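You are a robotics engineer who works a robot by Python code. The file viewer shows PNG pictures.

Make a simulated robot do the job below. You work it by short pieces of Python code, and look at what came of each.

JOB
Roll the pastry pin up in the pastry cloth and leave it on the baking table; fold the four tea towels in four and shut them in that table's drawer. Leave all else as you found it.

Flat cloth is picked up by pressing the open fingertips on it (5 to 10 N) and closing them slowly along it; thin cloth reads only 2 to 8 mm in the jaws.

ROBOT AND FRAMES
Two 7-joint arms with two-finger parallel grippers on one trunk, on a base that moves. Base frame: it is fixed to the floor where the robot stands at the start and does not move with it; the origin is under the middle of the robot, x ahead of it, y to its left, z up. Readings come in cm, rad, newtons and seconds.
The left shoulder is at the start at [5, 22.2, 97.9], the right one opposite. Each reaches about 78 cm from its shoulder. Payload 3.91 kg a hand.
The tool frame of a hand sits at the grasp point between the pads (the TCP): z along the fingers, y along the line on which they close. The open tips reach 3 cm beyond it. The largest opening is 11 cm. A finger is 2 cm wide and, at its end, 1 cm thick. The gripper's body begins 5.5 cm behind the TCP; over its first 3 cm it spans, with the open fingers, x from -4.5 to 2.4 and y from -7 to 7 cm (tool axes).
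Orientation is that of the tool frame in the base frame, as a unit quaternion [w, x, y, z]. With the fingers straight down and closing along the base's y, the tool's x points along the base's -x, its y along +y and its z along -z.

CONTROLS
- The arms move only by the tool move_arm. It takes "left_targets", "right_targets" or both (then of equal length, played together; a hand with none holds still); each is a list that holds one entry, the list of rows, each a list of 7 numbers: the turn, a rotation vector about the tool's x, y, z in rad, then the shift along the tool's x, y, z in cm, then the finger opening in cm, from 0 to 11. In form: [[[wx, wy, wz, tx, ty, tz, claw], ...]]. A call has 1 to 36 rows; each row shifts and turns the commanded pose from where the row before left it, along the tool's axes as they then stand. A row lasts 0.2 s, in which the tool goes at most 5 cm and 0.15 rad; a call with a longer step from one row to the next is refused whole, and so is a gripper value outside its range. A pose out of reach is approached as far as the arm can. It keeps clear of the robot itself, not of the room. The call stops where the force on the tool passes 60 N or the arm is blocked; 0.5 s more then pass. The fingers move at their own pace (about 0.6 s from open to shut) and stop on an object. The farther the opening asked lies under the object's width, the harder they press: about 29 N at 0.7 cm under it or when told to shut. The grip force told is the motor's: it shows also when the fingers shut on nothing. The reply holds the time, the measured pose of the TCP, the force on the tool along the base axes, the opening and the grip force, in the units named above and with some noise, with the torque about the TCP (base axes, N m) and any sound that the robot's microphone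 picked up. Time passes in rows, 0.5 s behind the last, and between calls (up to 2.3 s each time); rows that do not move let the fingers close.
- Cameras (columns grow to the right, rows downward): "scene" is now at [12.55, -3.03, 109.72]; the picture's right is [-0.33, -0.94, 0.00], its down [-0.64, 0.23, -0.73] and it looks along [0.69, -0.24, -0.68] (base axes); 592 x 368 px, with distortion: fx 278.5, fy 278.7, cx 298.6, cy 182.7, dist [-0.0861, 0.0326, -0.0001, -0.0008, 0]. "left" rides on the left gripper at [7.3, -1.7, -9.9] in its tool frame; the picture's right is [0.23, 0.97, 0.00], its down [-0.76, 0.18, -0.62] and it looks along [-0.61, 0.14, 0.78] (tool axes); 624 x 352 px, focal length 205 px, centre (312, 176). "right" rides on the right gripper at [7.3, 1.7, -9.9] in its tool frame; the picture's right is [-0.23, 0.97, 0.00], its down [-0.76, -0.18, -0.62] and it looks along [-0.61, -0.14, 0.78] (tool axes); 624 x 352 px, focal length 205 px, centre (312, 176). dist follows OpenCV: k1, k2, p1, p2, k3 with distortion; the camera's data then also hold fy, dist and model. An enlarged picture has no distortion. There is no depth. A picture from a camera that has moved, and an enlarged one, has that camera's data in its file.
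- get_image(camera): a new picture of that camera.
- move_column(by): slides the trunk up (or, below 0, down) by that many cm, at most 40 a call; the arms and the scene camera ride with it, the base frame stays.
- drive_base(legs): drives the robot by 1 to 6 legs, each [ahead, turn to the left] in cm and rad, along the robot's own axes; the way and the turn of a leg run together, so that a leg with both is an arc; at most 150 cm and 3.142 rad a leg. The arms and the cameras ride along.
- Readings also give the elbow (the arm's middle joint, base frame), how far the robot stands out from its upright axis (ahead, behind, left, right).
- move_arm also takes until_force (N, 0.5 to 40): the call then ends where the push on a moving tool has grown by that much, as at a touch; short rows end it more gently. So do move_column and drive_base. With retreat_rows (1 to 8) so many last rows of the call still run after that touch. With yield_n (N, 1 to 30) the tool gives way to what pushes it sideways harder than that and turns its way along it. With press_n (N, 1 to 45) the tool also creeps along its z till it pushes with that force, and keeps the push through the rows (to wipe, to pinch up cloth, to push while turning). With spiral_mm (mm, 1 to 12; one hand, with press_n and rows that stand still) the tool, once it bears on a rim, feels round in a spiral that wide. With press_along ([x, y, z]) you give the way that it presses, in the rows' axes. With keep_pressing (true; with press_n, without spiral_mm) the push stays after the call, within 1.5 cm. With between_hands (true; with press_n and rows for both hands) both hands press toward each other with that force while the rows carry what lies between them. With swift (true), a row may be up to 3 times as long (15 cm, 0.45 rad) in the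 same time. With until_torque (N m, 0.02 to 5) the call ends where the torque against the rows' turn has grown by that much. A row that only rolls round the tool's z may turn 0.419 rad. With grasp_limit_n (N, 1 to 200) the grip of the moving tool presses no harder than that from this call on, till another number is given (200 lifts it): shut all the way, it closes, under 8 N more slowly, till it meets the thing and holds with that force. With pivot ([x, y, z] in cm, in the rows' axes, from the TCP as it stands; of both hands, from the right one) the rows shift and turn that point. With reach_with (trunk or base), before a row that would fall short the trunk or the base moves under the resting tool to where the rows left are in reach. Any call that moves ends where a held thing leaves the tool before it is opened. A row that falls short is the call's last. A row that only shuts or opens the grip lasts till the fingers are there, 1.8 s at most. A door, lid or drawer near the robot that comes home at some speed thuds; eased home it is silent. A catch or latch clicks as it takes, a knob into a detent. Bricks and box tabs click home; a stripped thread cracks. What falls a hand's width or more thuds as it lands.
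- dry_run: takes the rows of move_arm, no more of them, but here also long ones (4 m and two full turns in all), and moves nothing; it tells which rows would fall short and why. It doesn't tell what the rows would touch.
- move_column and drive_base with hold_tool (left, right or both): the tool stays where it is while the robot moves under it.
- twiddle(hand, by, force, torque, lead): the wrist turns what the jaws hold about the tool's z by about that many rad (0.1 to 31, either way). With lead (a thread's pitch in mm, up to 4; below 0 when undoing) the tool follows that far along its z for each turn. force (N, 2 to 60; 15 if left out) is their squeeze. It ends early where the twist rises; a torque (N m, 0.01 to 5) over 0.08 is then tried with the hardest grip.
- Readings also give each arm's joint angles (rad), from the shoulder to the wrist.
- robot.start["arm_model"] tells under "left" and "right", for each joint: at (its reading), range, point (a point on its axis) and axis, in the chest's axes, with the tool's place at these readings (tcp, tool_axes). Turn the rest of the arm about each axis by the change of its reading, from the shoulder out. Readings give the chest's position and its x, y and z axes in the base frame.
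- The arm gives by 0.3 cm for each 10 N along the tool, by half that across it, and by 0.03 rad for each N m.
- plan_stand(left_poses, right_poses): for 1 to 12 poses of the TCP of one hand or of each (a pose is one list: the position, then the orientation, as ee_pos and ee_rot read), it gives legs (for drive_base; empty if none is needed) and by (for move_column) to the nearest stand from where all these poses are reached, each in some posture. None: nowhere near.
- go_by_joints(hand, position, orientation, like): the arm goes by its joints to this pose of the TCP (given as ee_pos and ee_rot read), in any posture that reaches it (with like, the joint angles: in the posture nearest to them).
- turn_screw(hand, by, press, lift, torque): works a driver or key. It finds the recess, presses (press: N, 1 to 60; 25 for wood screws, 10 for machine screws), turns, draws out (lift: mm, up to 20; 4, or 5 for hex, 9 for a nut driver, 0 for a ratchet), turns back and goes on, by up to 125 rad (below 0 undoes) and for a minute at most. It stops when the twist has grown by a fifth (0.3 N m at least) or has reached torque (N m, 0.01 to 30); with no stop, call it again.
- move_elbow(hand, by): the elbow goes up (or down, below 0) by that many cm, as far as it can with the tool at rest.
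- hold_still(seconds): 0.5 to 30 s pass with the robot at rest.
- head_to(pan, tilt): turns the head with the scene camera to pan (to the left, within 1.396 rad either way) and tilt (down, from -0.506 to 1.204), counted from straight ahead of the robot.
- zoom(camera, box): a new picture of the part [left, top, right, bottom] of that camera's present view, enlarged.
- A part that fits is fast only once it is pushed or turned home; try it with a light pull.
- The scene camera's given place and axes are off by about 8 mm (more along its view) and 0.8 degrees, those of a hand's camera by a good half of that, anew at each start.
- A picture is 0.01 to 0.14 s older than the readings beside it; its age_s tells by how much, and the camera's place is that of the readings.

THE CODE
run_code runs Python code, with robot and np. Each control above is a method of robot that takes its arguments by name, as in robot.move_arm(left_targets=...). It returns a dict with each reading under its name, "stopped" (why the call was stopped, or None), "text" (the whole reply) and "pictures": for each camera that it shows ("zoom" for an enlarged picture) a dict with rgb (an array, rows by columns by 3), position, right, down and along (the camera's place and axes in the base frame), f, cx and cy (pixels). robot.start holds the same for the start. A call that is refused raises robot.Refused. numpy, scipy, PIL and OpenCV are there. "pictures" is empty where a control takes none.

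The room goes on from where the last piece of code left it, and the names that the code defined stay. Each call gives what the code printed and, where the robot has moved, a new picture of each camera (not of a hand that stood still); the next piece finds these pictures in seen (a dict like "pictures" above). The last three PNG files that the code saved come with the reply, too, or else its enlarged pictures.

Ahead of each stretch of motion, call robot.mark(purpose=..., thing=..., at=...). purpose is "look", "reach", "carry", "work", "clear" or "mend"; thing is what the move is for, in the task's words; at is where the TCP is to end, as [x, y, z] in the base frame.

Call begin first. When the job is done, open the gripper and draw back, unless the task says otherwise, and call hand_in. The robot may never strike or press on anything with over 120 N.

Request:
begin()

```text
The code runs in /workdir/runs/start0.
time_s: 0.0
left_ee_pos: [46.43, -0.22, 94.14]
left_ee_rot: [0.0, 0.0, 1.0, 0.0]
left_contact_force: [0.0, 0.0, 0.0]
left_moment: [0.0, 0.0, 0.0]
left_finger_gap: 11.0
left_gripper_force: 0.0
left_joint angles: [1.868, 0.15, -1.484, 1.269, -1.325, 1.78, -1.984]
left_elbow: [33.4, 24.7, 106.7]
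right_ee_pos: [32.28, -34.14, 87.85]
right_ee_rot: [0.0, 0.0, 1.0, 0.0]
right_contact_force: [0.0, 0.0, 0.0]
right_moment: [0.0, 0.0, 0.0]
right_finger_gap: 11.0
right_gripper_force: 0.0
right_joint angles: [2.409, 1.426, -2.126, 2.162, -1.325, 1.738, -2.417]
right_elbow: [9.8, -51.4, 101.6]
trunk travel left (down, up): [-22.1, 26.2]
robot x, y, heading: [0.07, 0.21, -0.0]
stands out: [51.0, 29.0, 31.0, 58.0]
chest position: [0.0, -0.0, 97.85]
chest axes: [[1.0, 0.0, 0.0], [0.0, 1.0, 0.0], [0.0, 0.0, 1.0]]
head pan, tilt: [-0.34, 0.747]
at 0 s; pictures: scene, right, left
```

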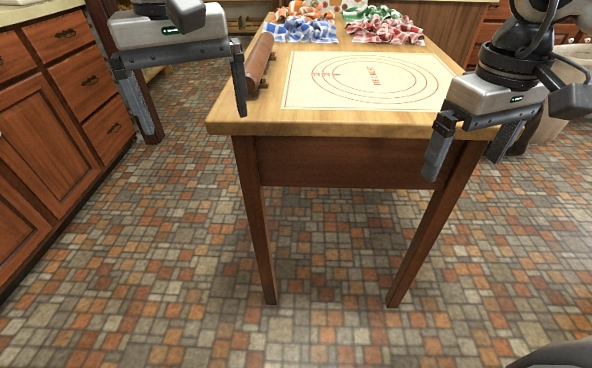

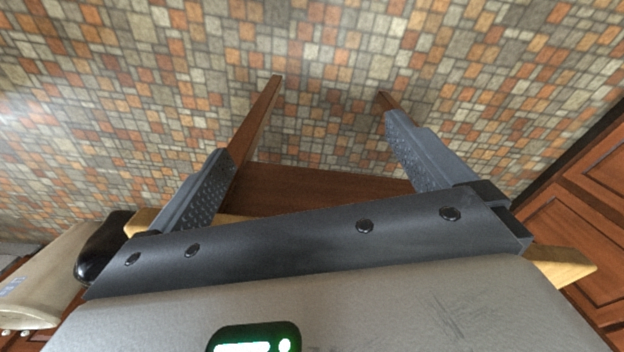

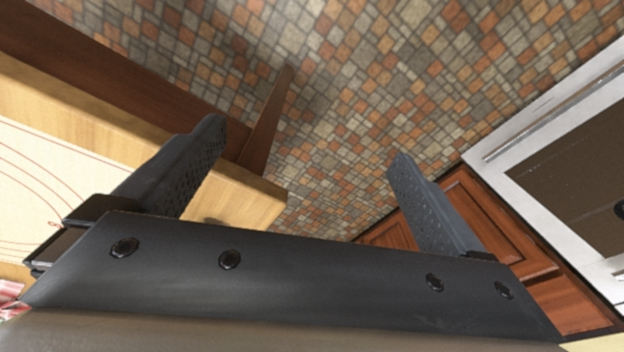

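```python
import numpy as np, json
print(robot.start.keys())
for k,v in robot.start.items():
    if k not in('pictures','text'): print(k, v)
for k,v in robot.start['pictures'].items(): print(k,{a:b for a,b in v.items() if a!='rgb'})
z=robot.zoom(camera='scene',box=[200,0,500,150])
z=robot.zoom(camera='scene',box=[250,0,430,70])
```

```text
dict_keys(['stopped', 'text', 'time_s', 'left_ee_pos', 'left_ee_rot', 'left_contact_force', 'left_moment', 'left_finger_gap', 'left_gripper_force', 'left_joint angles', 'left_elbow', 'right_ee_pos', 'right_ee_rot', 'right_contact_force', 'right_moment', 'right_finger_gap', 'right_gripper_force', 'right_joint angles', 'right_elbow', 'trunk travel left (down, up)', 'robot x, y, heading', 'stands out', 'chest position', 'chest axes', 'head pan, tilt', 'pictures', 'arm_model'])
stopped None
time_s 0.0
left_ee_pos [46.43, -0.22, 94.14]
left_ee_rot [0.0, 0.0, 1.0, 0.0]
left_contact_force [0.0, 0.0, 0.0]
left_moment [0.0, 0.0, 0.0]
left_finger_gap 11.0
left_gripper_force 0.0
left_joint angles [1.868, 0.15, -1.484, 1.269, -1.325, 1.78, -1.984]
left_elbow [33.4, 24.7, 106.7]
right_ee_pos [32.28, -34.14, 87.85]
right_ee_rot [0.0, 0.0, 1.0, 0.0]
right_contact_force [0.0, 0.0, 0.0]
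right_moment [0.0, 0.0, 0.0]
right_finger_gap 11.0
right_gripper_force 0.0
right_joint angles [2.409, 1.426, -2.126, 2.162, -1.325, 1.738, -2.417]
right_elbow [9.8, -51.4, 101.6]
trunk travel left (down, up) [-22.1, 26.2]
robot x, y, heading [0.07, 0.21, -0.0]
stands out [51.0, 29.0, 31.0, 58.0]
chest position [0.0, -0.0, 97.85]
chest axes [[1.0, 0.0, 0.0], [0.0, 1.0, 0.0], [0.0, 0.0, 1.0]]
head pan, tilt [-0.34, 0.747]
arm_model {'left': {'at': [1.86733, 0.15027, -1.48353, 1.26903, -1.32505, 1.77954, -1.98479], 'range': [[-1.15192, 2.96706], [-0.40143, 2.56563], [-2.56563, 2.56563], [0.03491, 2.51327], [-2.86234, 2.86234], [-2.00713, 2.00713], [-3.00197, 3.00197]], 'point': [[5.0, 15.78, 0.0], [5.0, 22.22, 0.0], [13.44, 23.56, 2.58], [33.37, 24.71, 8.85], [38.73, 17.32, 11.24], [46.43, -0.23, 15.29], [46.43, -0.22, 9.79]], 'axis': [[0.0, -1.0, 0.0], [-0.2922, 0.0, 0.9564], [-0.9456, -0.1496, -0.2889], [0.3036, -0.0862, -0.9489], [-0.3929, 0.896, -0.2071], [0.9158, 0.4016, 0.0001], [0.0, -0.0002, 1.0]], 'slides': [False, False, False, False, False, False, False], 'tcp': [46.43, -0.22, -3.71], 'tool_axes': [[-1.0, 0.0007, 0.0], [0.0007, 1.0, 0.0002], [0.0, 0.0002, -1.0]]}, 'right': {'at': [2.40908, 1.42611, -2.12668, 2.16194, -1.32505, 1.738, -2.41746], 'range': [[-1.15192, 2.96706], [-0.40143, 2.56563], [-2.56563, 2.56563], [0.03491, 2.51327], [-2.86234, 2.86234], [-2.00713, 2.00713], [-3.00197, 3.00197]], 'point': [[5.0, -15.78, 0.0], [5.0, -22.22, 0.0], [5.86, -31.06, 0.96], [9.78, -51.43, 3.73], [17.81, -46.92, 5.75], [32.28, -34.12, 9.0], [32.28, -34.13, 3.5]], 'axis': [[0.0, -1.0, 0.0], [0.7435, 0.0, -0.6688], [0.0964, -0.9896, 0.1072], [-0.2823, 0.0761, 0.9563], [0.7388, 0.6532, 0.1661], [-0.6623, 0.7493, -0.0008], [0.0002, -0.0008, -1.0]], 'slides': [False, False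, False, False, False, False, False], 'tcp': [32.28, -34.14, -10.0], 'tool_axes': [[-1.0, 0.0003, -0.0002], [0.0003, 1.0, -0.0008], [0.0002, -0.0008, -1.0]]}}
scene {'position': array([ 12.55,  -3.03, 109.72]), 'right': array([-0.3331, -0.9429,  0.    ]), 'down': array([-0.6404,  0.2263, -0.734 ]), 'along': array([ 0.6921, -0.2445, -0.6792]), 'f': 278.5, 'cx': 298.6, 'cy': 182.7, 'fy': 278.7, 'dist': array([-0.0861,  0.0326, -0.0001, -0.0008,  0.    ]), 'model': 'radial', 'age_s': 0.026}
right {'position': array([ 24.98, -32.43,  97.64]), 'right': array([ 0.2273,  0.9738, -0.0022]), 'down': array([ 0.7614, -0.1763,  0.6238]), 'along': array([ 0.6071, -0.1434, -0.7815]), 'f': 205.0, 'cx': 312.0, 'cy': 176.0, 'age_s': 0.04}
left {'position': array([ 39.13,  -1.77, 104.02]), 'right': array([-0.2269,  0.9739, -0.0012]), 'down': array([0.7615, 0.1782, 0.6231]), 'along': array([ 0.6071,  0.1405, -0.7821]), 'f': 205.0, 'cx': 312.0, 'cy': 176.0, 'age_s': 0.045}
at 0 s; pictures: 002_zoom.png, 003_zoom.png
```

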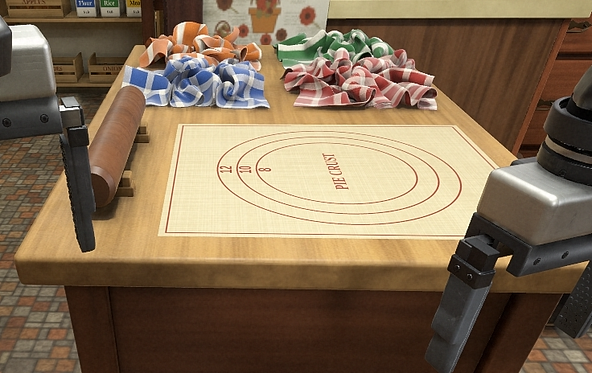

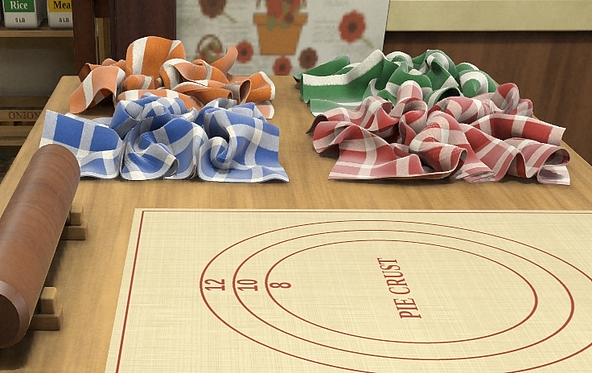

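```python
robot.mark(purpose='look',thing='baking table',at=[46.4,-0.2,94.1])
r=robot.head_to(pan=-0.34,tilt=0.35)
print(r['text'])
print(r['pictures'].keys())
import os; print(os.listdir('.'))
```

```text
time_s: 1.3
left_ee_pos: [46.43, -0.22, 94.14]
left_ee_rot: [0.0, 0.0, 1.0, 0.0]
left_contact_force: [-0.1, 0.1, -0.1]
left_moment: [-0.01, -0.01, -0.01]
left_finger_gap: 11.0
left_gripper_force: 0.0
left_joint angles: [1.868, 0.15, -1.484, 1.269, -1.325, 1.78, -1.984]
left_elbow: [33.4, 24.7, 106.7]
right_ee_pos: [32.28, -34.14, 87.85]
right_ee_rot: [0.0, 0.0, 1.0, -0.001]
right_contact_force: [0.0, 0.0, 0.0]
right_moment: [0.0, -0.01, 0.0]
right_finger_gap: 11.0
right_gripper_force: 0.1
right_joint angles: [2.409, 1.426, -2.126, 2.162, -1.325, 1.738, -2.417]
right_elbow: [9.8, -51.4, 101.6]
trunk travel left (down, up): [-22.1, 26.2]
robot x, y, heading: [0.07, 0.21, -0.0]
stands out: [51.0, 29.0, 31.0, 58.0]
chest position: [0.0, -0.0, 97.85]
chest axes: [[1.0, 0.0, 0.0], [0.0, 1.0, 0.0], [0.0, 0.0, 1.0]]
head pan, tilt: [-0.34, 0.349]
dict_keys([])
['now.json', '.link', '.new', '.mark', '.shown', 'printed.txt', 'pics']
at 1 s; pictures: scene
```

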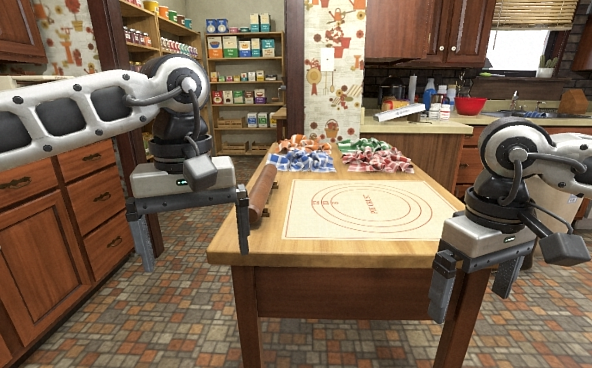

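```python
lib = r'''
import numpy as np, cv2
from PIL import Image, ImageDraw
from scipy.spatial.transform import Rotation as Rot
def KD(p):
    K=np.array([[p['f'],0,p['cx']],[0,p.get('fy',p['f']),p['cy']],[0,0,1.]])
    D=np.array(p['dist'],float) if 'dist' in p and p['dist'] is not None else np.zeros(5)
    return K,D
def CR(p):
    return np.array([p['right'],p['down'],p['along']],float)  # rows
def rays(p,uv):
    uv=np.array(uv,float).reshape(-1,1,2)
    K,D=KD(p)
    n=cv2.undistortPointsIter(uv,K,D,None,None,(cv2.TERM_CRITERIA_COUNT|cv2.TERM_CRITERIA_EPS,50,1e-9)).reshape(-1,2)
    d=np.c_[n,np.ones(len(n))]@CR(p)
    return d/np.linalg.norm(d,axis=1,keepdims=True)
def onz(p,uv,z):
    d=rays(p,uv); o=np.array(p['position'],float)
    t=(z-o[2])/d[:,2]
    out=o+d*t[:,None]
    return out[0] if np.ndim(uv)==1 else out
def proj(p,X):
    X=np.array(X,float); one=X.ndim==1; X=X.reshape(-1,3)
    K,D=KD(p)
    c=(X-np.array(p['position'],float))@CR(p).T
    x=c[:,0]/c[:,2]; y=c[:,1]/c[:,2]; r2=x*x+y*y
    k1,k2,p1,p2,k3=D[:5]
    rad=1+k1*r2+k2*r2**2+k3*r2**3
    xd=x*rad+2*p1*x*y+p2*(r2+2*x*x); yd=y*rad+p1*(r2+2*y*y)+2*p2*x*y
    uv=np.c_[K[0,0]*xd+K[0,2],K[1,1]*yd+K[1,2]]
    uv[c[:,2]<=0.1]=-1e4
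    return uv[0] if one else uv
def tri(obs):
    A=np.zeros((3,3));b=np.zeros(3)
    L=[]
    for p,uv in obs:
        d=rays(p,uv)[0];o=np.array(p['position'],float)
        M=np.eye(3)-np.outer(d,d);A+=M;b+=M@o;L.append((M,o))
    X=np.linalg.solve(A,b)
    return X,[round(float(np.linalg.norm(M@(X-o))),2) for M,o in L]
def save(a,name,s=1):
    if isinstance(a,dict): a=a['rgb']
    im=Image.fromarray(np.ascontiguousarray(a).astype(np.uint8))
    if s!=1: im=im.resize((int(im.width*s),int(im.height*s)),Image.LANCZOS)
    im.save(name)
def crop(p,box,name,s=4,step=10):
    a=p['rgb'] if isinstance(p,dict) else p
    l,t,r,b=box
    im=Image.fromarray(a[t:b,l:r].astype(np.uint8)).resize(((r-l)*s,(b-t)*s),Image.BICUBIC)
    d=ImageDraw.Draw(im)
    for x in range((l//step+1)*step,r,step):
        X=(x-l+.5)*s; d.line([(X,0),(X,6)],fill=(255,255,0)); 
        if x%(2*step)==0: d.text((X-8,7),str(x),fill=(255,255,0))
    for y in range((t//step+1)*step,b,step):
        Y=(y-t+.5)*s; d.line([(0,Y),(6,Y)],fill=(255,255,0))
        if y%(2*step)==0: d.text((8,Y-5),str(y),fill=(255,255,0))
    im.save(name)
'''
open('lib.py','w').write(lib); exec(lib)
P0=robot.start['pictures']; S1=seen['scene']
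print({a:b for a,b in S1.items() if a!='rgb'})
print(onz(P0['scene'],[[270,304],[393,306]],0))
for z in (72,75,78,80): print(z,onz(P0['scene'],[[205,121],[270,12],[490,122]],z).round(1).tolist())
save(P0['scene'],'a.png',2); save(P0['left'],'b.png',2); save(P0['right'],'c.png',2)
```

```text
{'position': array([ 13.7 ,  -3.43, 113.61]), 'right': array([-0.3331, -0.9429,  0.    ]), 'down': array([-0.3232,  0.1142, -0.9394]), 'along': array([ 0.8858, -0.313 , -0.3427]), 'f': 278.5, 'cx': 298.6, 'cy': 182.7, 'fy': 278.7, 'dist': array([-0.0861,  0.0326, -0.0001, -0.0008,  0.    ]), 'model': 'radial', 'age_s': 0.016}
[[ 61.01314897  -8.06693295   0.        ]
 [ 43.48779591 -53.96018295   0.        ]]
72 [[82.1, -1.2, 72.0], [210.1, -53.3, 72.0], [56.6, -74.4, 72.0]]
75 [[76.6, -1.3, 75.0], [194.4, -49.3, 75.0], [53.1, -68.7, 75.0]]
78 [[71.0, -1.4, 78.0], [178.7, -45.3, 78.0], [49.6, -63.1, 78.0]]
80 [[67.4, -1.5, 80.0], [168.2, -42.6, 80.0], [47.3, -59.3, 80.0]]
at 1 s; pictures: a.png, b.png, c.png
```

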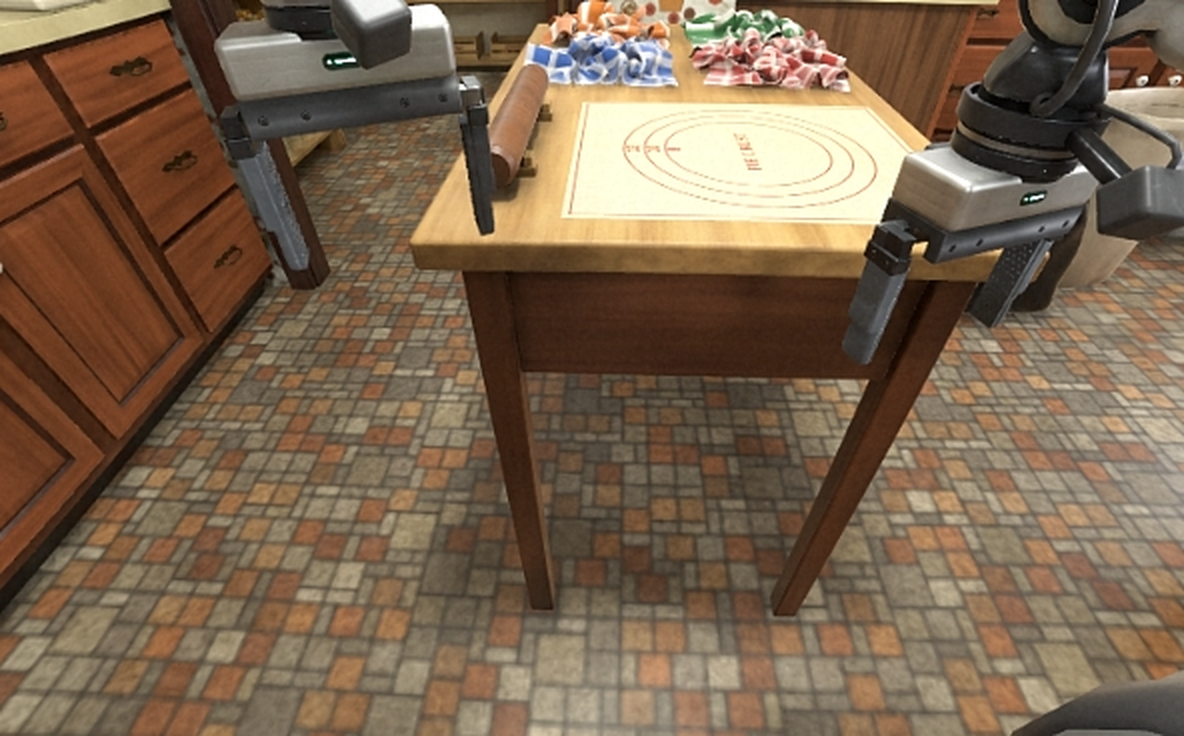

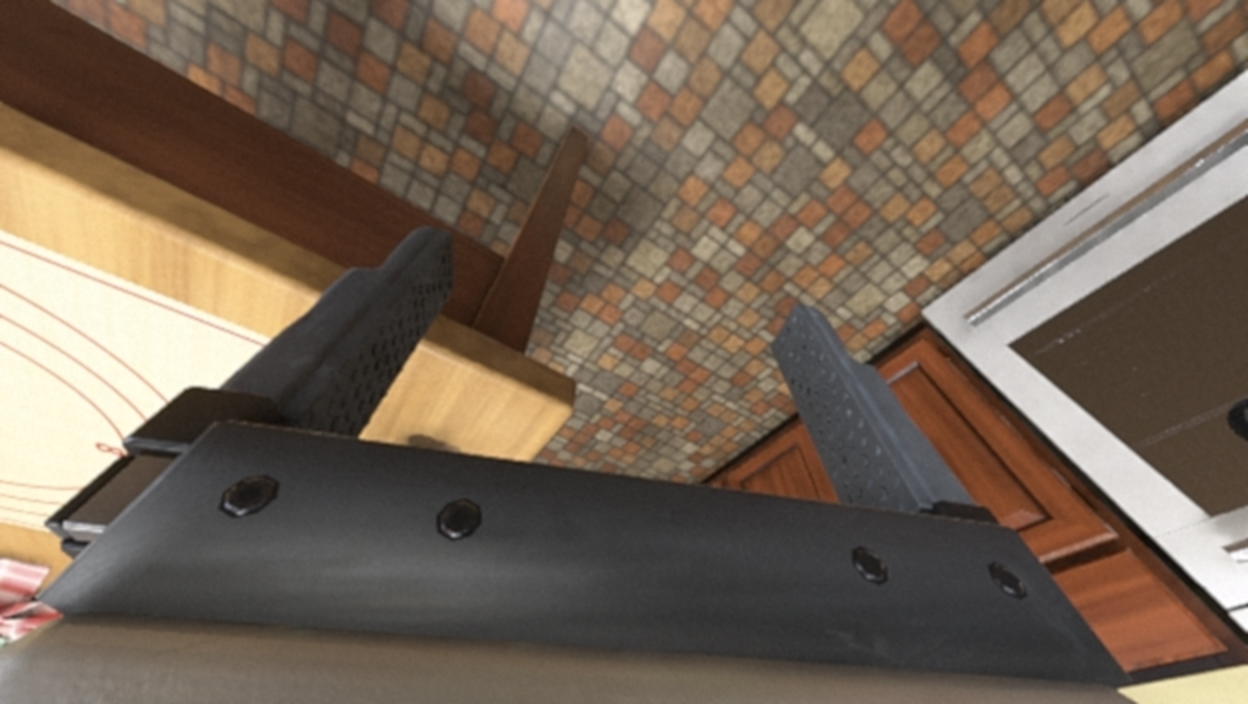

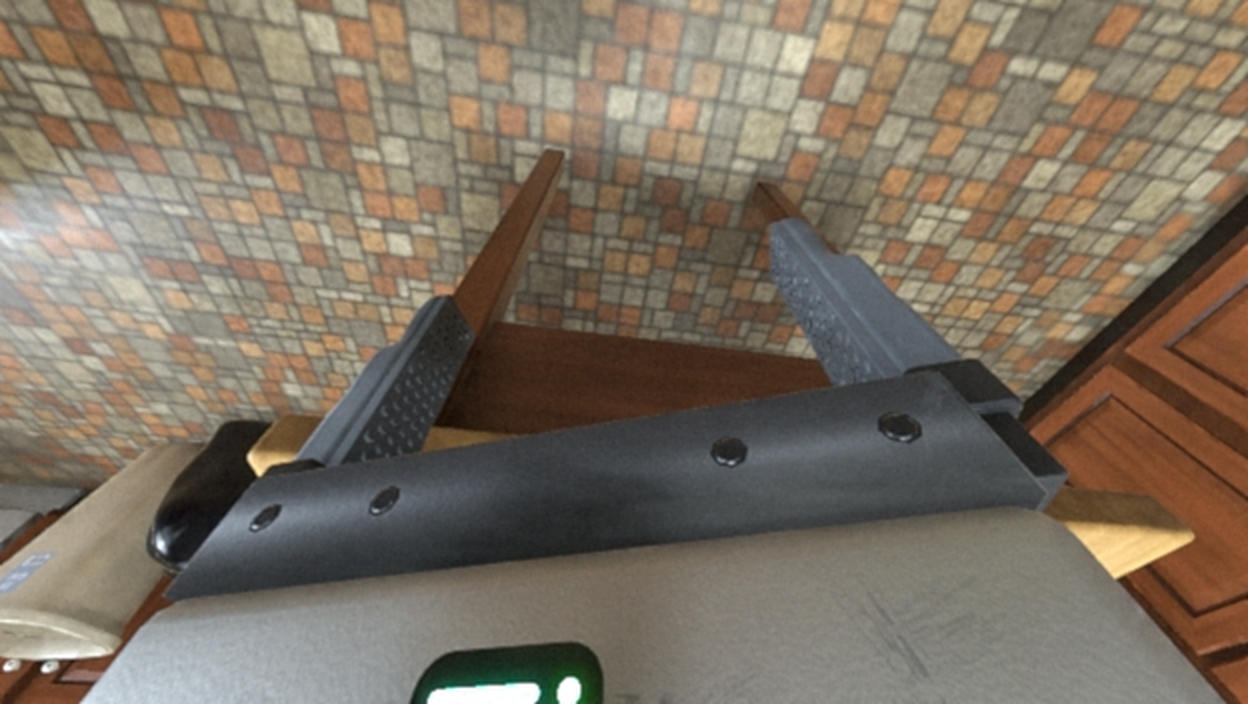

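```python
X,e=tri([(P0['scene'],[205.5,121]),(P0['left'],[286.5,204.5]),(P0['right'],[597,268]),(S1,[205.5,250.5])]);print(X,e)
X2,e=tri([(P0['right'],[124,228]),(P0['scene'],[524,128])]);print(X2,e)
crop(S1,[190,120,480,290],'a.png',4)
z=robot.zoom(camera='scene',box=[240,120,440,190]); Z1=z['pictures']['zoom']
print({a:b for a,b in Z1.items() if a!='rgb'},Z1['rgb'].shape)
save(Z1,'b.png',2)
```

```text
[60.19015739 -1.29475957 84.04665533] [0.56, 0.8, 0.45, 0.57]
[ 39.71039874 -58.68388024  82.69981143] [0.38, 0.38]
{'position': array([ 13.7 ,  -3.43, 113.61]), 'right': array([-0.3331, -0.9429,  0.    ]), 'down': array([-0.3232,  0.1142, -0.9394]), 'along': array([ 0.8858, -0.313 , -0.3427]), 'f': 807.3, 'cx': 171.1, 'cy': 268.9, 'age_s': 0.016} (373, 592, 3)
at 1 s; pictures: a.png, b.png
```

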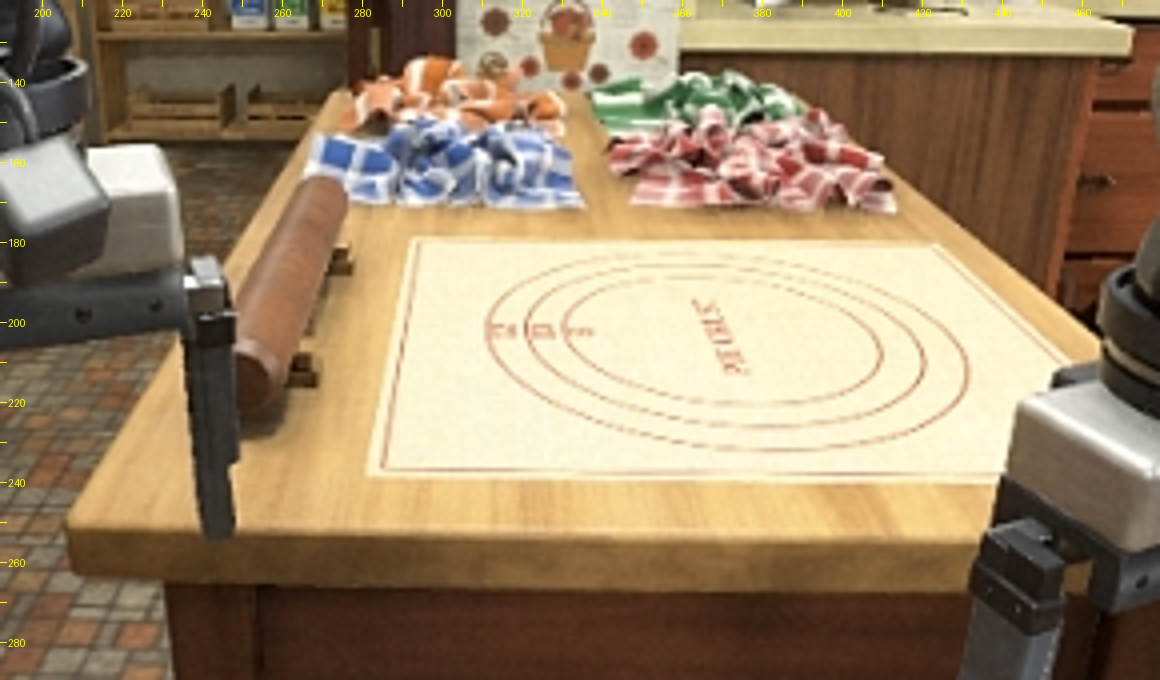

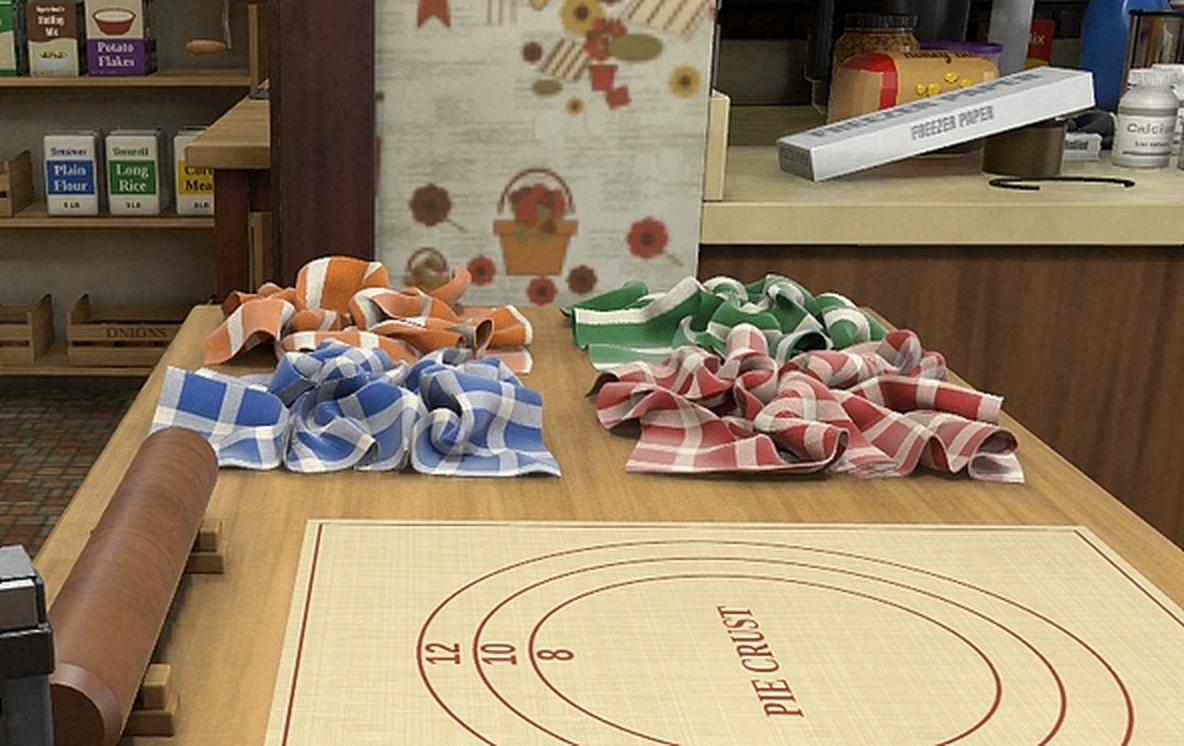

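```python
H=84
print('table',onz(S1,[[205.5,250.5],[273,141.5],[400,141.5],[465,206]],H).round(1).tolist())
print('cloth',onz(S1,[[281,238.5],[292,178.5],[424,180.5],[440,240]],H).round(1).tolist())
print('towels',onz(S1,[[270,170],[335,171],[346,170],[413,172]],H).round(1).tolist())
robot.mark(purpose='look',thing='way to the drawer side of the baking table',at=[46.4,-0.2,94.1])
r=robot.head_to(pan=-1.15,tilt=0.55)
S2=robot.get_image(camera='scene')['pictures']['scene']; save(S2,'a.png',2)
```

```text
table [[61.1, -1.6, 84.0], [154.0, -38.8, 84.0], [132.6, -102.9, 84.0], [59.3, -65.2, 84.0]]
cloth [[60.6, -16.3, 84.0], [94.7, -29.8, 84.0], [78.7, -69.3, 84.0], [49.0, -46.1, 84.0]]
towels [[106.0, -25.3, 84.0], [97.3, -46.5, 84.0], [97.0, -50.8, 84.0], [87.2, -72.2, 84.0]]
at 3 s; pictures: scene, a.png
```

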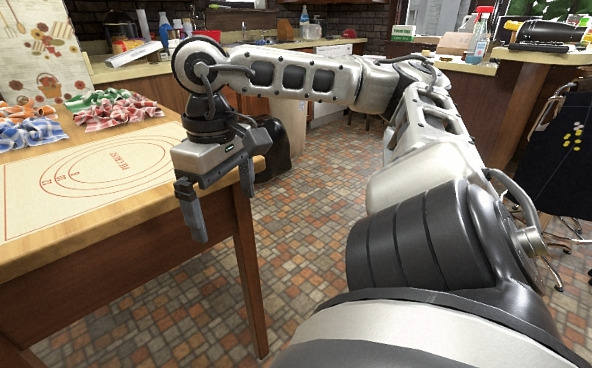

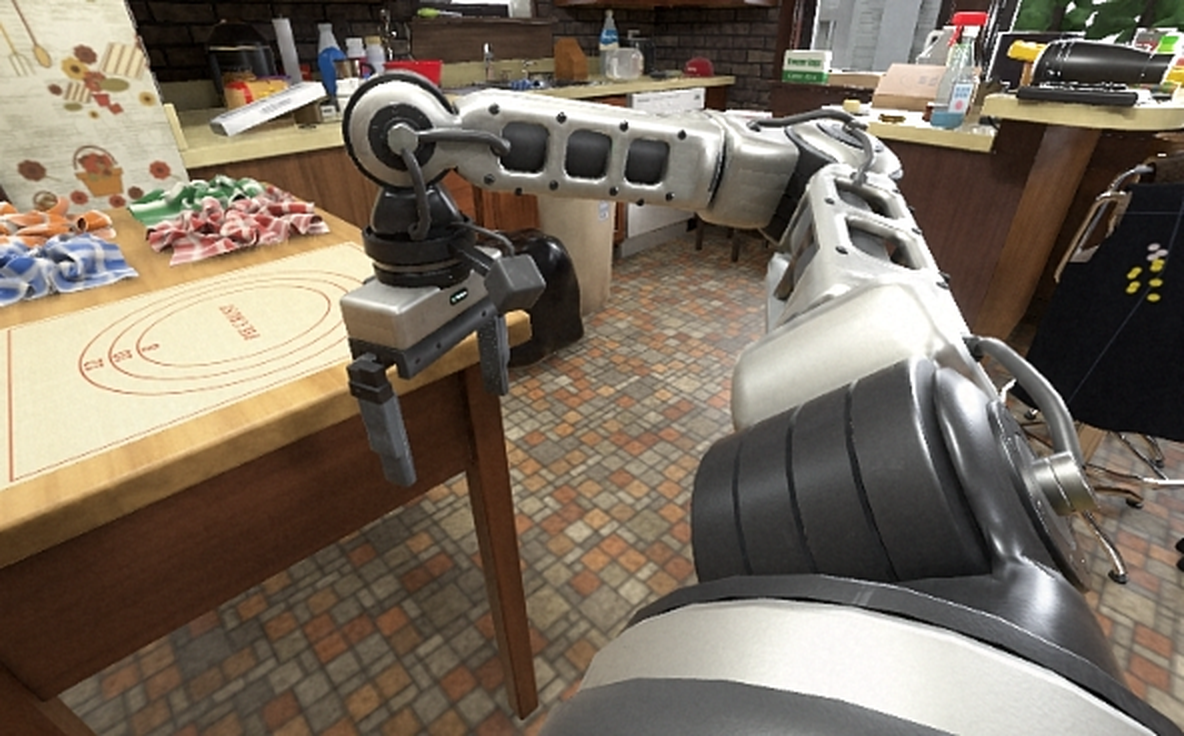

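```python
print('corner',tri([(P0['right'],[124,228]),(S2,[263,157])]))
print('bag,bin,stool,cab',onz(S2,np.array([[510,365],[580,340],[605,315],[1120,582],[1000,345],[620,262],[735,262]])/2,0).round(0).tolist())
print('bag s0',onz(P0['scene'],np.array([[1020,312],[1050,305],[1100,280]])/2,0).round(0).tolist())
print('left cab',onz(P0['scene'],np.array([[0,610],[270,285],[310,288]])/2,0).round(0).tolist())
def ortho(p,z,xr,yr,ppc,frame=None):
    # frame: (origin xy, u dir, v dir); image: v up, u right
    us=np.arange(xr[0],xr[1],1/ppc); vs=np.arange(yr[1],yr[0],-1/ppc)
    U,V=np.meshgrid(us,vs)
    o,u,v=frame if frame is not None else (np.zeros(2),np.array([0,-1.]),np.array([1.,0]))
    XY=o+U[...,None]*u+V[...,None]*v
    X=np.c_[XY.reshape(-1,2),np.full(U.size,z)]
    uv=proj(p,X).astype(np.float32)
    c=(X-np.array(p['position'],float))@CR(p).T
    bad=(np.hypot(c[:,0],c[:,1])>2.2*c[:,2])
    uv[bad]=-100
    return cv2.remap(p['rgb'].astype(np.uint8),uv[:,0].reshape(U.shape),uv[:,1].reshape(U.shape),cv2.INTER_CUBIC)
def grid(img,xr,yr,ppc,step=10,col=(0,255,255)):
    im=Image.fromarray(img); d=ImageDraw.Draw(im,'RGBA')
    for u in np.arange(np.ceil(xr[0]/step)*step,xr[1],step):
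        X=(u-xr[0])*ppc; d.line([(X,0),(X,im.height)],fill=col+(70,)); d.text((X+2,2),'%g'%u,fill=col+(255,))
    for v in np.arange(np.ceil(yr[0]/step)*step,yr[1],step):
        Y=(yr[1]-v)*ppc; d.line([(0,Y),(im.width,Y)],fill=col+(70,)); d.text((2,Y-11),'%g'%v,fill=col+(255,))
    return np.array(im)
xr=(-60,300);yr=(-80,260)
save(grid(ortho(S2,0,xr,yr,2.5),xr,yr,2.5,20),'a.png')
xr=(-20,120);yr=(30,170)
save(grid(ortho(S1,83.5,xr,yr,6),xr,yr,6,10),'b.png')
z=robot.zoom(camera='scene',box=[200,60,400,200]);save(z['pictures']['zoom'],'c.png',2)
```

```text
corner (array([ 38.48246215, -57.18438144,  83.62867148]), [0.18, 0.18])
bag,bin,stool,cab [[113.0, -162.0, 0.0], [97.0, -191.0, 0.0], [97.0, -216.0, 0.0], [-75.0, -135.0, 0.0], [-67.0, -261.0, -0.0], [116.0, -280.0, -0.0], [58.0, -307.0, 0.0]]
bag s0 [[102.0, -187.0, 0.0], [101.0, -201.0, 0.0], [106.0, -234.0, 0.0]]
left cab [[96.0, 97.0, 0.0], [203.0, 53.0, 0.0], [195.0, 39.0, 0.0]]
at 3 s; pictures: a.png, b.png, c.png
```

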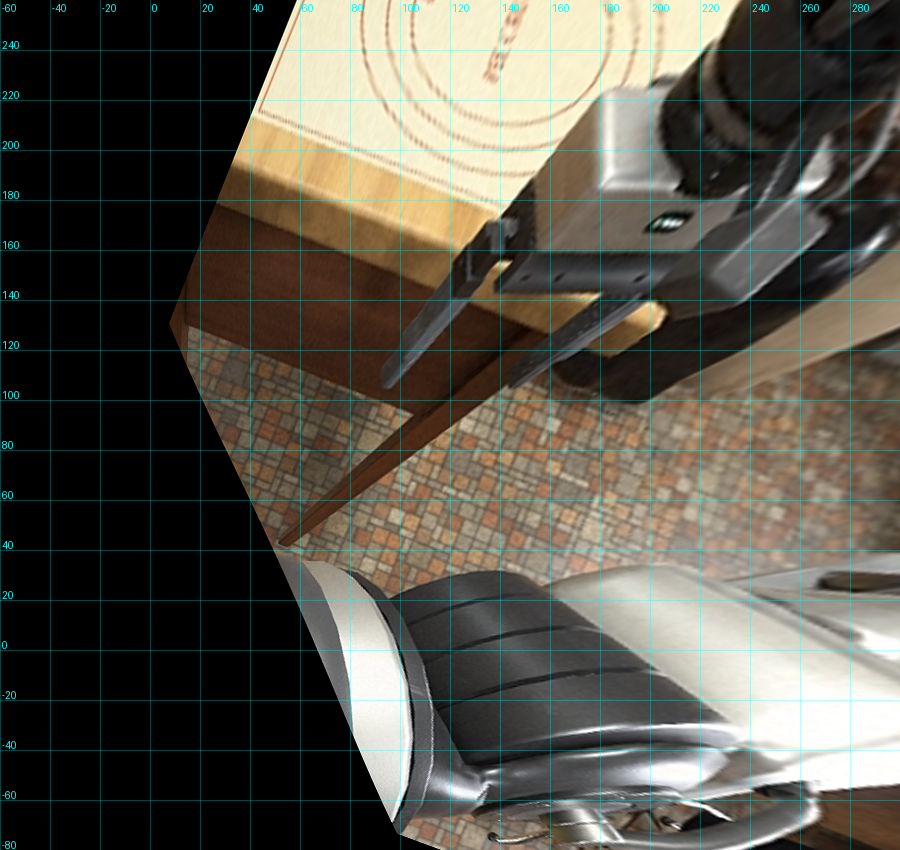

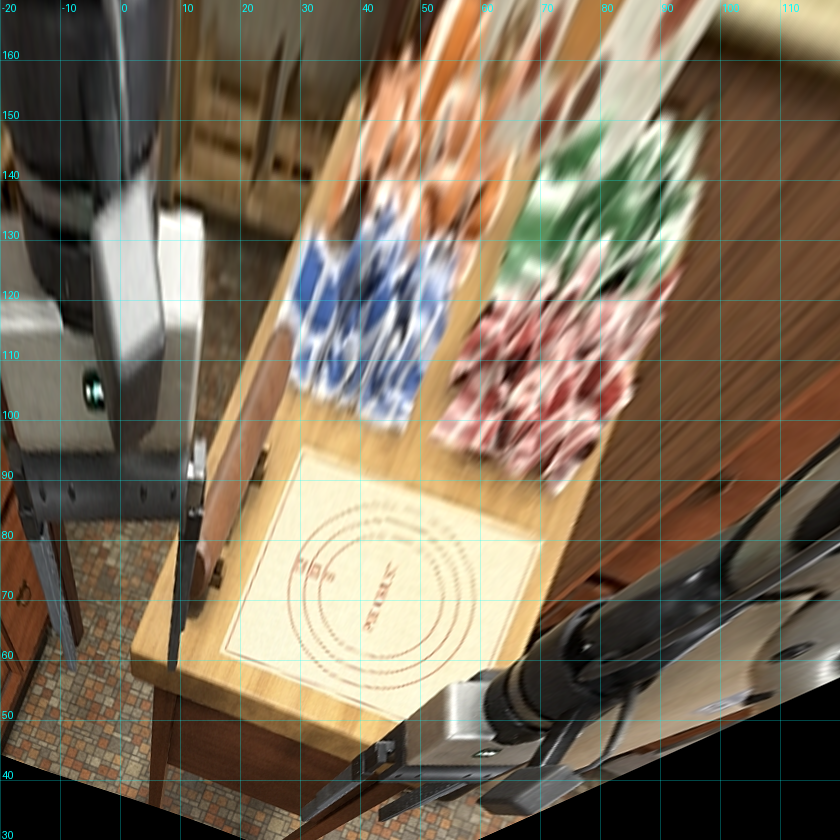

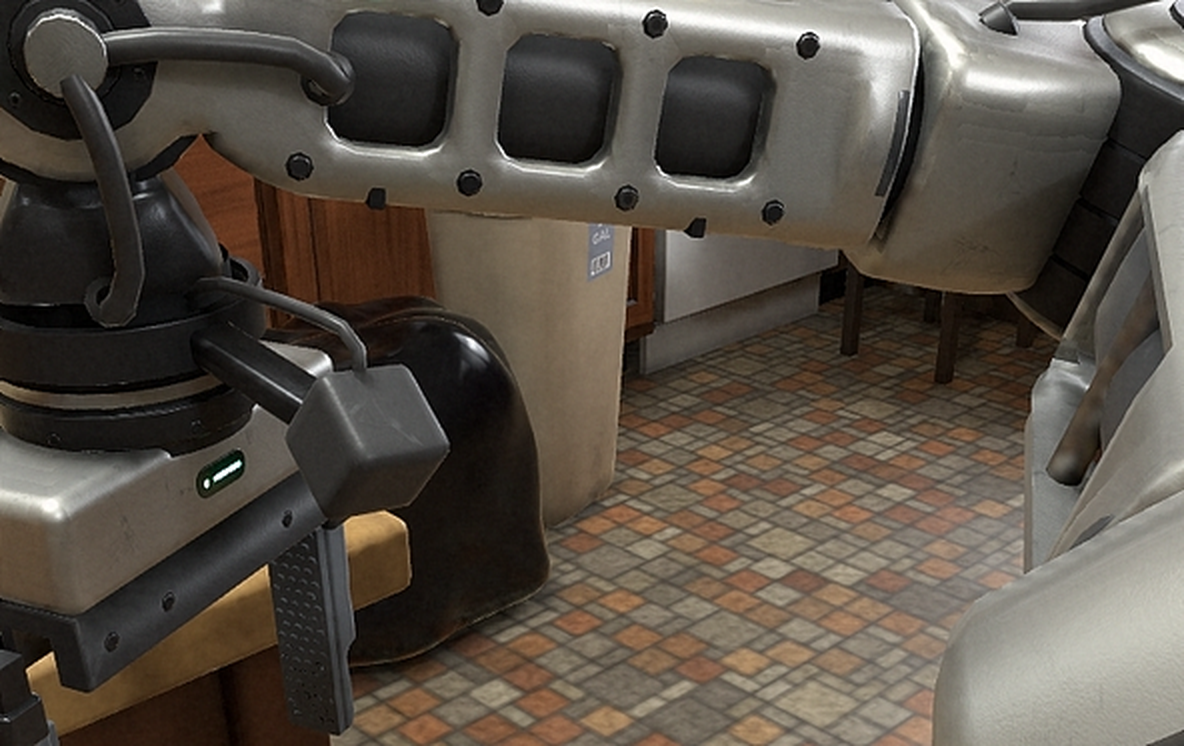

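```python
lib2 = r'''
from scipy.spatial.transform import Slerp
from scipy.interpolate import PchipInterpolator, CubicSpline
ST={}
def upd(r):
    for k,v in r.items():
        if k not in('pictures','text'): ST[k]=v
    return r
def q2R(q): return Rot.from_quat([q[1],q[2],q[3],q[0]]).as_matrix()
def R2q(R):
    q=Rot.from_matrix(R).as_quat(); return [float(q[3]),float(q[0]),float(q[1]),float(q[2])]
# table frame: a to the right, b away from the drawer side, z up
TF={'o':np.array([38.5,-57.2,0.]),'th':-0.372}
def TR():
    c,s=np.cos(TF['th']),np.sin(TF['th']); return np.array([[c,-s,0],[s,c,0],[0,0,1.]])
def T2W(p): return np.array(p,float)@TR().T+TF['o']
def W2T(p): return (np.array(p,float)-TF['o'])@TR()
def tframe(): R=TR(); return (TF['o'][:2],R[:2,0],R[:2,1])
def pose(h): return W2T(ST[h+'_ee_pos']), TR().T@q2R(ST[h+'_ee_rot'])
def base():
    x,y,t=ST['robot x, y, heading']; p=W2T([x,y,0]); return np.array([p[0],p[1],t-TF['th']-np.pi/2])
def rx(d): return Rot.from_euler('x',d,degrees=True).as_matrix()
def ry(d): return Rot.from_euler('y',d,degrees=True).as_matrix()
def rz(d): return Rot.from_euler('z',d,degrees=True).as_matrix()
RD=np.array([[0,-1,0],[-1,0,0],[0,0,-1.]])  # fingers down, tool x toward robot, tool y to the left
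def ori(yaw=0,pitch=0,roll=0):
    # yaw about vertical (left +); pitch: fingers lean along tool -x (forward); roll: lean toward tool +y
    return rz(yaw)@rx(pitch)@ry(roll)@RD
def brief(r=None):
    s=''
    if r is not None:
        s+='stopped=%s '%r['stopped']
        extra=[l for l in r['text'].split('\n') if not any(l.startswith(k) for k in('time_s','left_','right_','trunk travel','robot x','stands out','chest','head pan'))]
        if extra: s+=' | '.join(extra)
        s+='\n'
    for h in('left','right'):
        p,R=pose(h)
        s+='%s p=%s z=%s y=%s gap=%.2f gf=%.1f F=%s q=%s el=%s\n'%(h[0],p.round(1).tolist(),R[:,2].round(2).tolist(),R[:,1].round(2).tolist(),ST[h+'_finger_gap'],ST[h+'_gripper_force'],(np.array(ST[h+'_contact_force'])@TR()).round(1).tolist(),np.round(ST[h+'_joint angles'],2).tolist(),W2T(ST[h+'_elbow']).round(0).tolist())
    s+='base=%s chestz=%.1f t=%.1f out=%s'%(base().round(3).tolist(),ST['chest position'][2],ST['time_s'],ST['stands out'])
    print(s)
def mark(purpose,thing,at): robot.mark(purpose=purpose,thing=thing,at=[round(float(v),1) for v in T2W(at)])
def tocam(p):
    q=dict(p); q['position']=W2T(p['position'])
    for k in('right','down','along'): q[k]=np.array(p[k],float)@TR()
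    return q
IDF=(np.zeros(2),np.array([1.,0]),np.array([0,1.]))
AM=robot.start['arm_model']
def fk(h,q):
    m=AM[h]; R=np.eye(3); t=np.zeros(3); pts=[];axs=[]
    for i in range(7):
        ax=np.array(m['axis'][i]); ax=ax/np.linalg.norm(ax); pt=np.array(m['point'][i])
        pts.append(R@pt+t); axs.append(R@ax)
        Ri=Rot.from_rotvec(ax*(q[i]-m['at'][i])).as_matrix()
        t=t+R@(pt-Ri@pt); R=R@Ri
    return R@np.array(m['tcp'])+t, R@np.array(m['tool_axes']).T, np.array(pts), np.array(axs)
'''
open('lib2.py','w').write(lib2); exec(lib2)
upd(r); brief()
for h in('left','right'):
    p,R,pts,axs=fk(h,np.zeros(7)); print(h,p.round(1),R.round(2).tolist(),pts.round(1).tolist(),axs.round(2).tolist())
robot.mark(purpose='reach',thing='baking table',at=[46.4,-0.2,114.1])
r=upd(robot.move_column(by=20)); brief(r)
S3=robot.get_image(camera='scene')['pictures']['scene']; save(S3,'a.png',2)
```

```text
l p=[-13.3, 56.0, 94.1] z=[0.0, 0.0, -1.0] y=[-0.36, 0.93, 0.0] gap=11.00 gf=0.0 F=[0.1, -0.1, 0.0] q=[1.87, 0.15, -1.48, 1.27, -1.32, 1.78, -1.98] el=[-35.0, 74.0, 107.0]
r p=[-14.2, 19.2, 87.8] z=[0.0, -0.0, -1.0] y=[-0.36, 0.93, -0.0] gap=11.00 gf=0.1 F=[0.0, 0.0, 0.0] q=[2.41, 1.43, -2.13, 2.16, -1.32, 1.74, -2.42] el=[-29.0, -5.0, 102.0]
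base=[-56.669, 39.515, -1.199] chestz=97.8 t=2.8 out=[51.0, 29.0, 31.0, 58.0]
left [  5.   22.2 -77.6] [[-1.0, -0.0, -0.0], [-0.0, 1.0, -0.0], [0.0, -0.0, -1.0]] [[5.0, 15.8, 0.0], [5.0, 22.2, 0.0], [5.0, 22.2, -8.9], [7.0, 22.2, -29.8], [5.0, 22.2, -39.0], [5.0, 22.2, -58.6], [5.0, 22.2, -64.1]] [[0.0, -1.0, 0.0], [1.0, 0.0, -0.0], [0.0, 0.0, 1.0], [0.0, -1.0, 0.0], [0.0, 0.0, 1.0], [0.0, -1.0, 0.0], [0.0, 0.0, 1.0]]
right [  5.  -22.2 -77.6] [[-1.0, -0.0, 0.0], [-0.0, 1.0, -0.0], [-0.0, -0.0, -1.0]] [[5.0, -15.8, 0.0], [5.0, -22.2, 0.0], [5.0, -22.2, -8.9], [7.0, -22.2, -29.8], [5.0, -22.2, -39.0], [5.0, -22.2, -58.6], [5.0, -22.2, -64.1]] [[0.0, -1.0, 0.0], [-1.0, 0.0, 0.0], [-0.0, -0.0, -1.0], [0.0, -1.0, 0.0], [0.0, -0.0, -1.0], [0.0, -1.0, 0.0], [0.0, -0.0, -1.0]]
stopped=None 
l p=[-13.3, 56.0, 114.1] z=[0.0, 0.0, -1.0] y=[-0.36, 0.93, 0.0] gap=11.00 gf=0.0 F=[-1.6, 0.7, 0.5] q=[1.87, 0.15, -1.48, 1.27, -1.32, 1.78, -1.98] el=[-35.0, 74.0, 127.0]
r p=[-14.2, 19.2, 107.8] z=[0.0, -0.0, -1.0] y=[-0.36, 0.93, -0.0] gap=11.00 gf=0.1 F=[-2.5, -1.2, -1.2] q=[2.4, 1.43, -2.12, 2.16, -1.33, 1.74, -2.42] el=[-29.0, -5.0, 122.0]
base=[-56.669, 39.515, -1.199] chestz=117.8 t=5.8 out=[51.0, 29.0, 31.0, 58.0]
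at 6 s; pictures: scene, right, left, a.png
```

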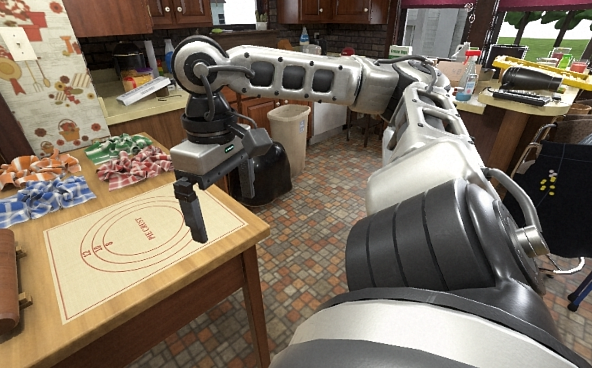

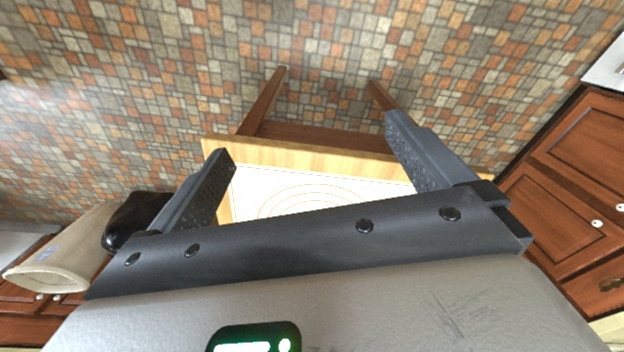

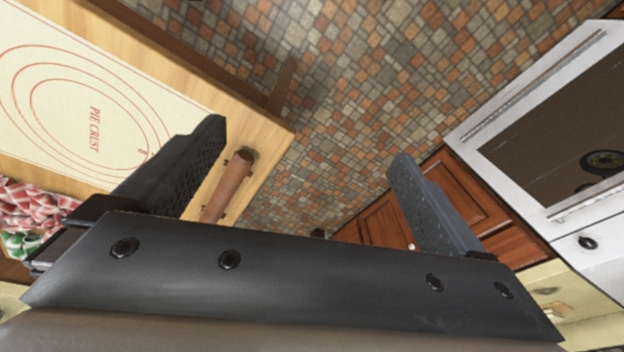

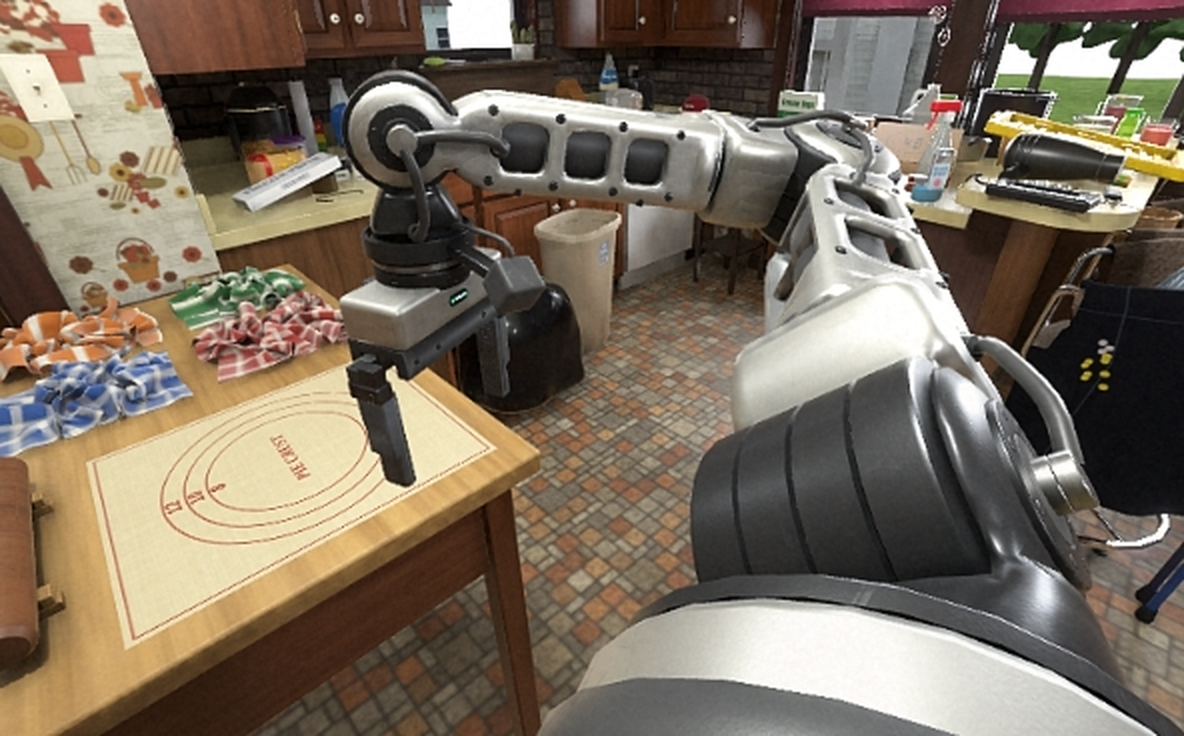

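```python
L3=seen['left'];R3=seen['right']
t=tocam
print('near-right corner',tri([(t(S3),[270,226.5]),(t(S2),[263.5,157]),(t(R3),[201,140])]))
print('near-left corner',tri([(t(P0['scene']),[205.5,121]),(t(L3),[295,135]),(t(P0['left']),[286.5,204.5])]))
print('cloth back-left',tri([(t(S3),[62,325]),(t(P0['scene']),[281,109])]))
print('cloth back-right',tri([(t(S3),[43,231]),(t(P0['scene']),[291,51])]))
print('floor',onz(t(S3),np.array([[1140,620],[1080,545],[490,415],[582,380],[1100,570]])/2,0).round(0).tolist())
print('far corner',onz(t(S3),np.array([[288,263],[497,448],[125,650],[86,462]])/2,83.7).round(1).tolist())
xr=(-10,110);yr=(-10,70)
save(grid(ortho(t(S3),83.7,xr,yr,9,IDF),xr,yr,9,10),'a.png')
save(grid(ortho(t(L3),86.5,xr,yr,9,IDF),xr,yr,9,10),'b.png')
xr=(-150,150);yr=(-200,100)
save(grid(ortho(t(R3),0,xr,yr,3,IDF),xr,yr,3,20),'c.png')
```

```text
near-right corner (array([-0.77919059,  0.33258954, 84.16561645]), [0.34, 0.05, 0.31])
near-left corner (array([-0.39347007, 60.15224679, 84.14686852]), [0.83, 0.33, 0.54])
cloth back-left (array([ 4.31063087, 45.67279839, 84.06812936]), [0.29, 0.29])
cloth back-right (array([40.47934864, 45.48551993, 83.62770801]), [0.5, 0.5])
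floor [[-88.0, -129.0, 0.0], [-72.0, -149.0, 0.0], [110.0, -60.0, 0.0], [103.0, -104.0, 0.0], [-78.0, -142.0, 0.0]]
far corner [[96.8, -0.8, 83.7], [4.2, 3.2, 83.7], [4.5, 45.4, 83.7], [40.1, 45.0, 83.7]]
at 6 s; pictures: a.png, b.png, c.png
```

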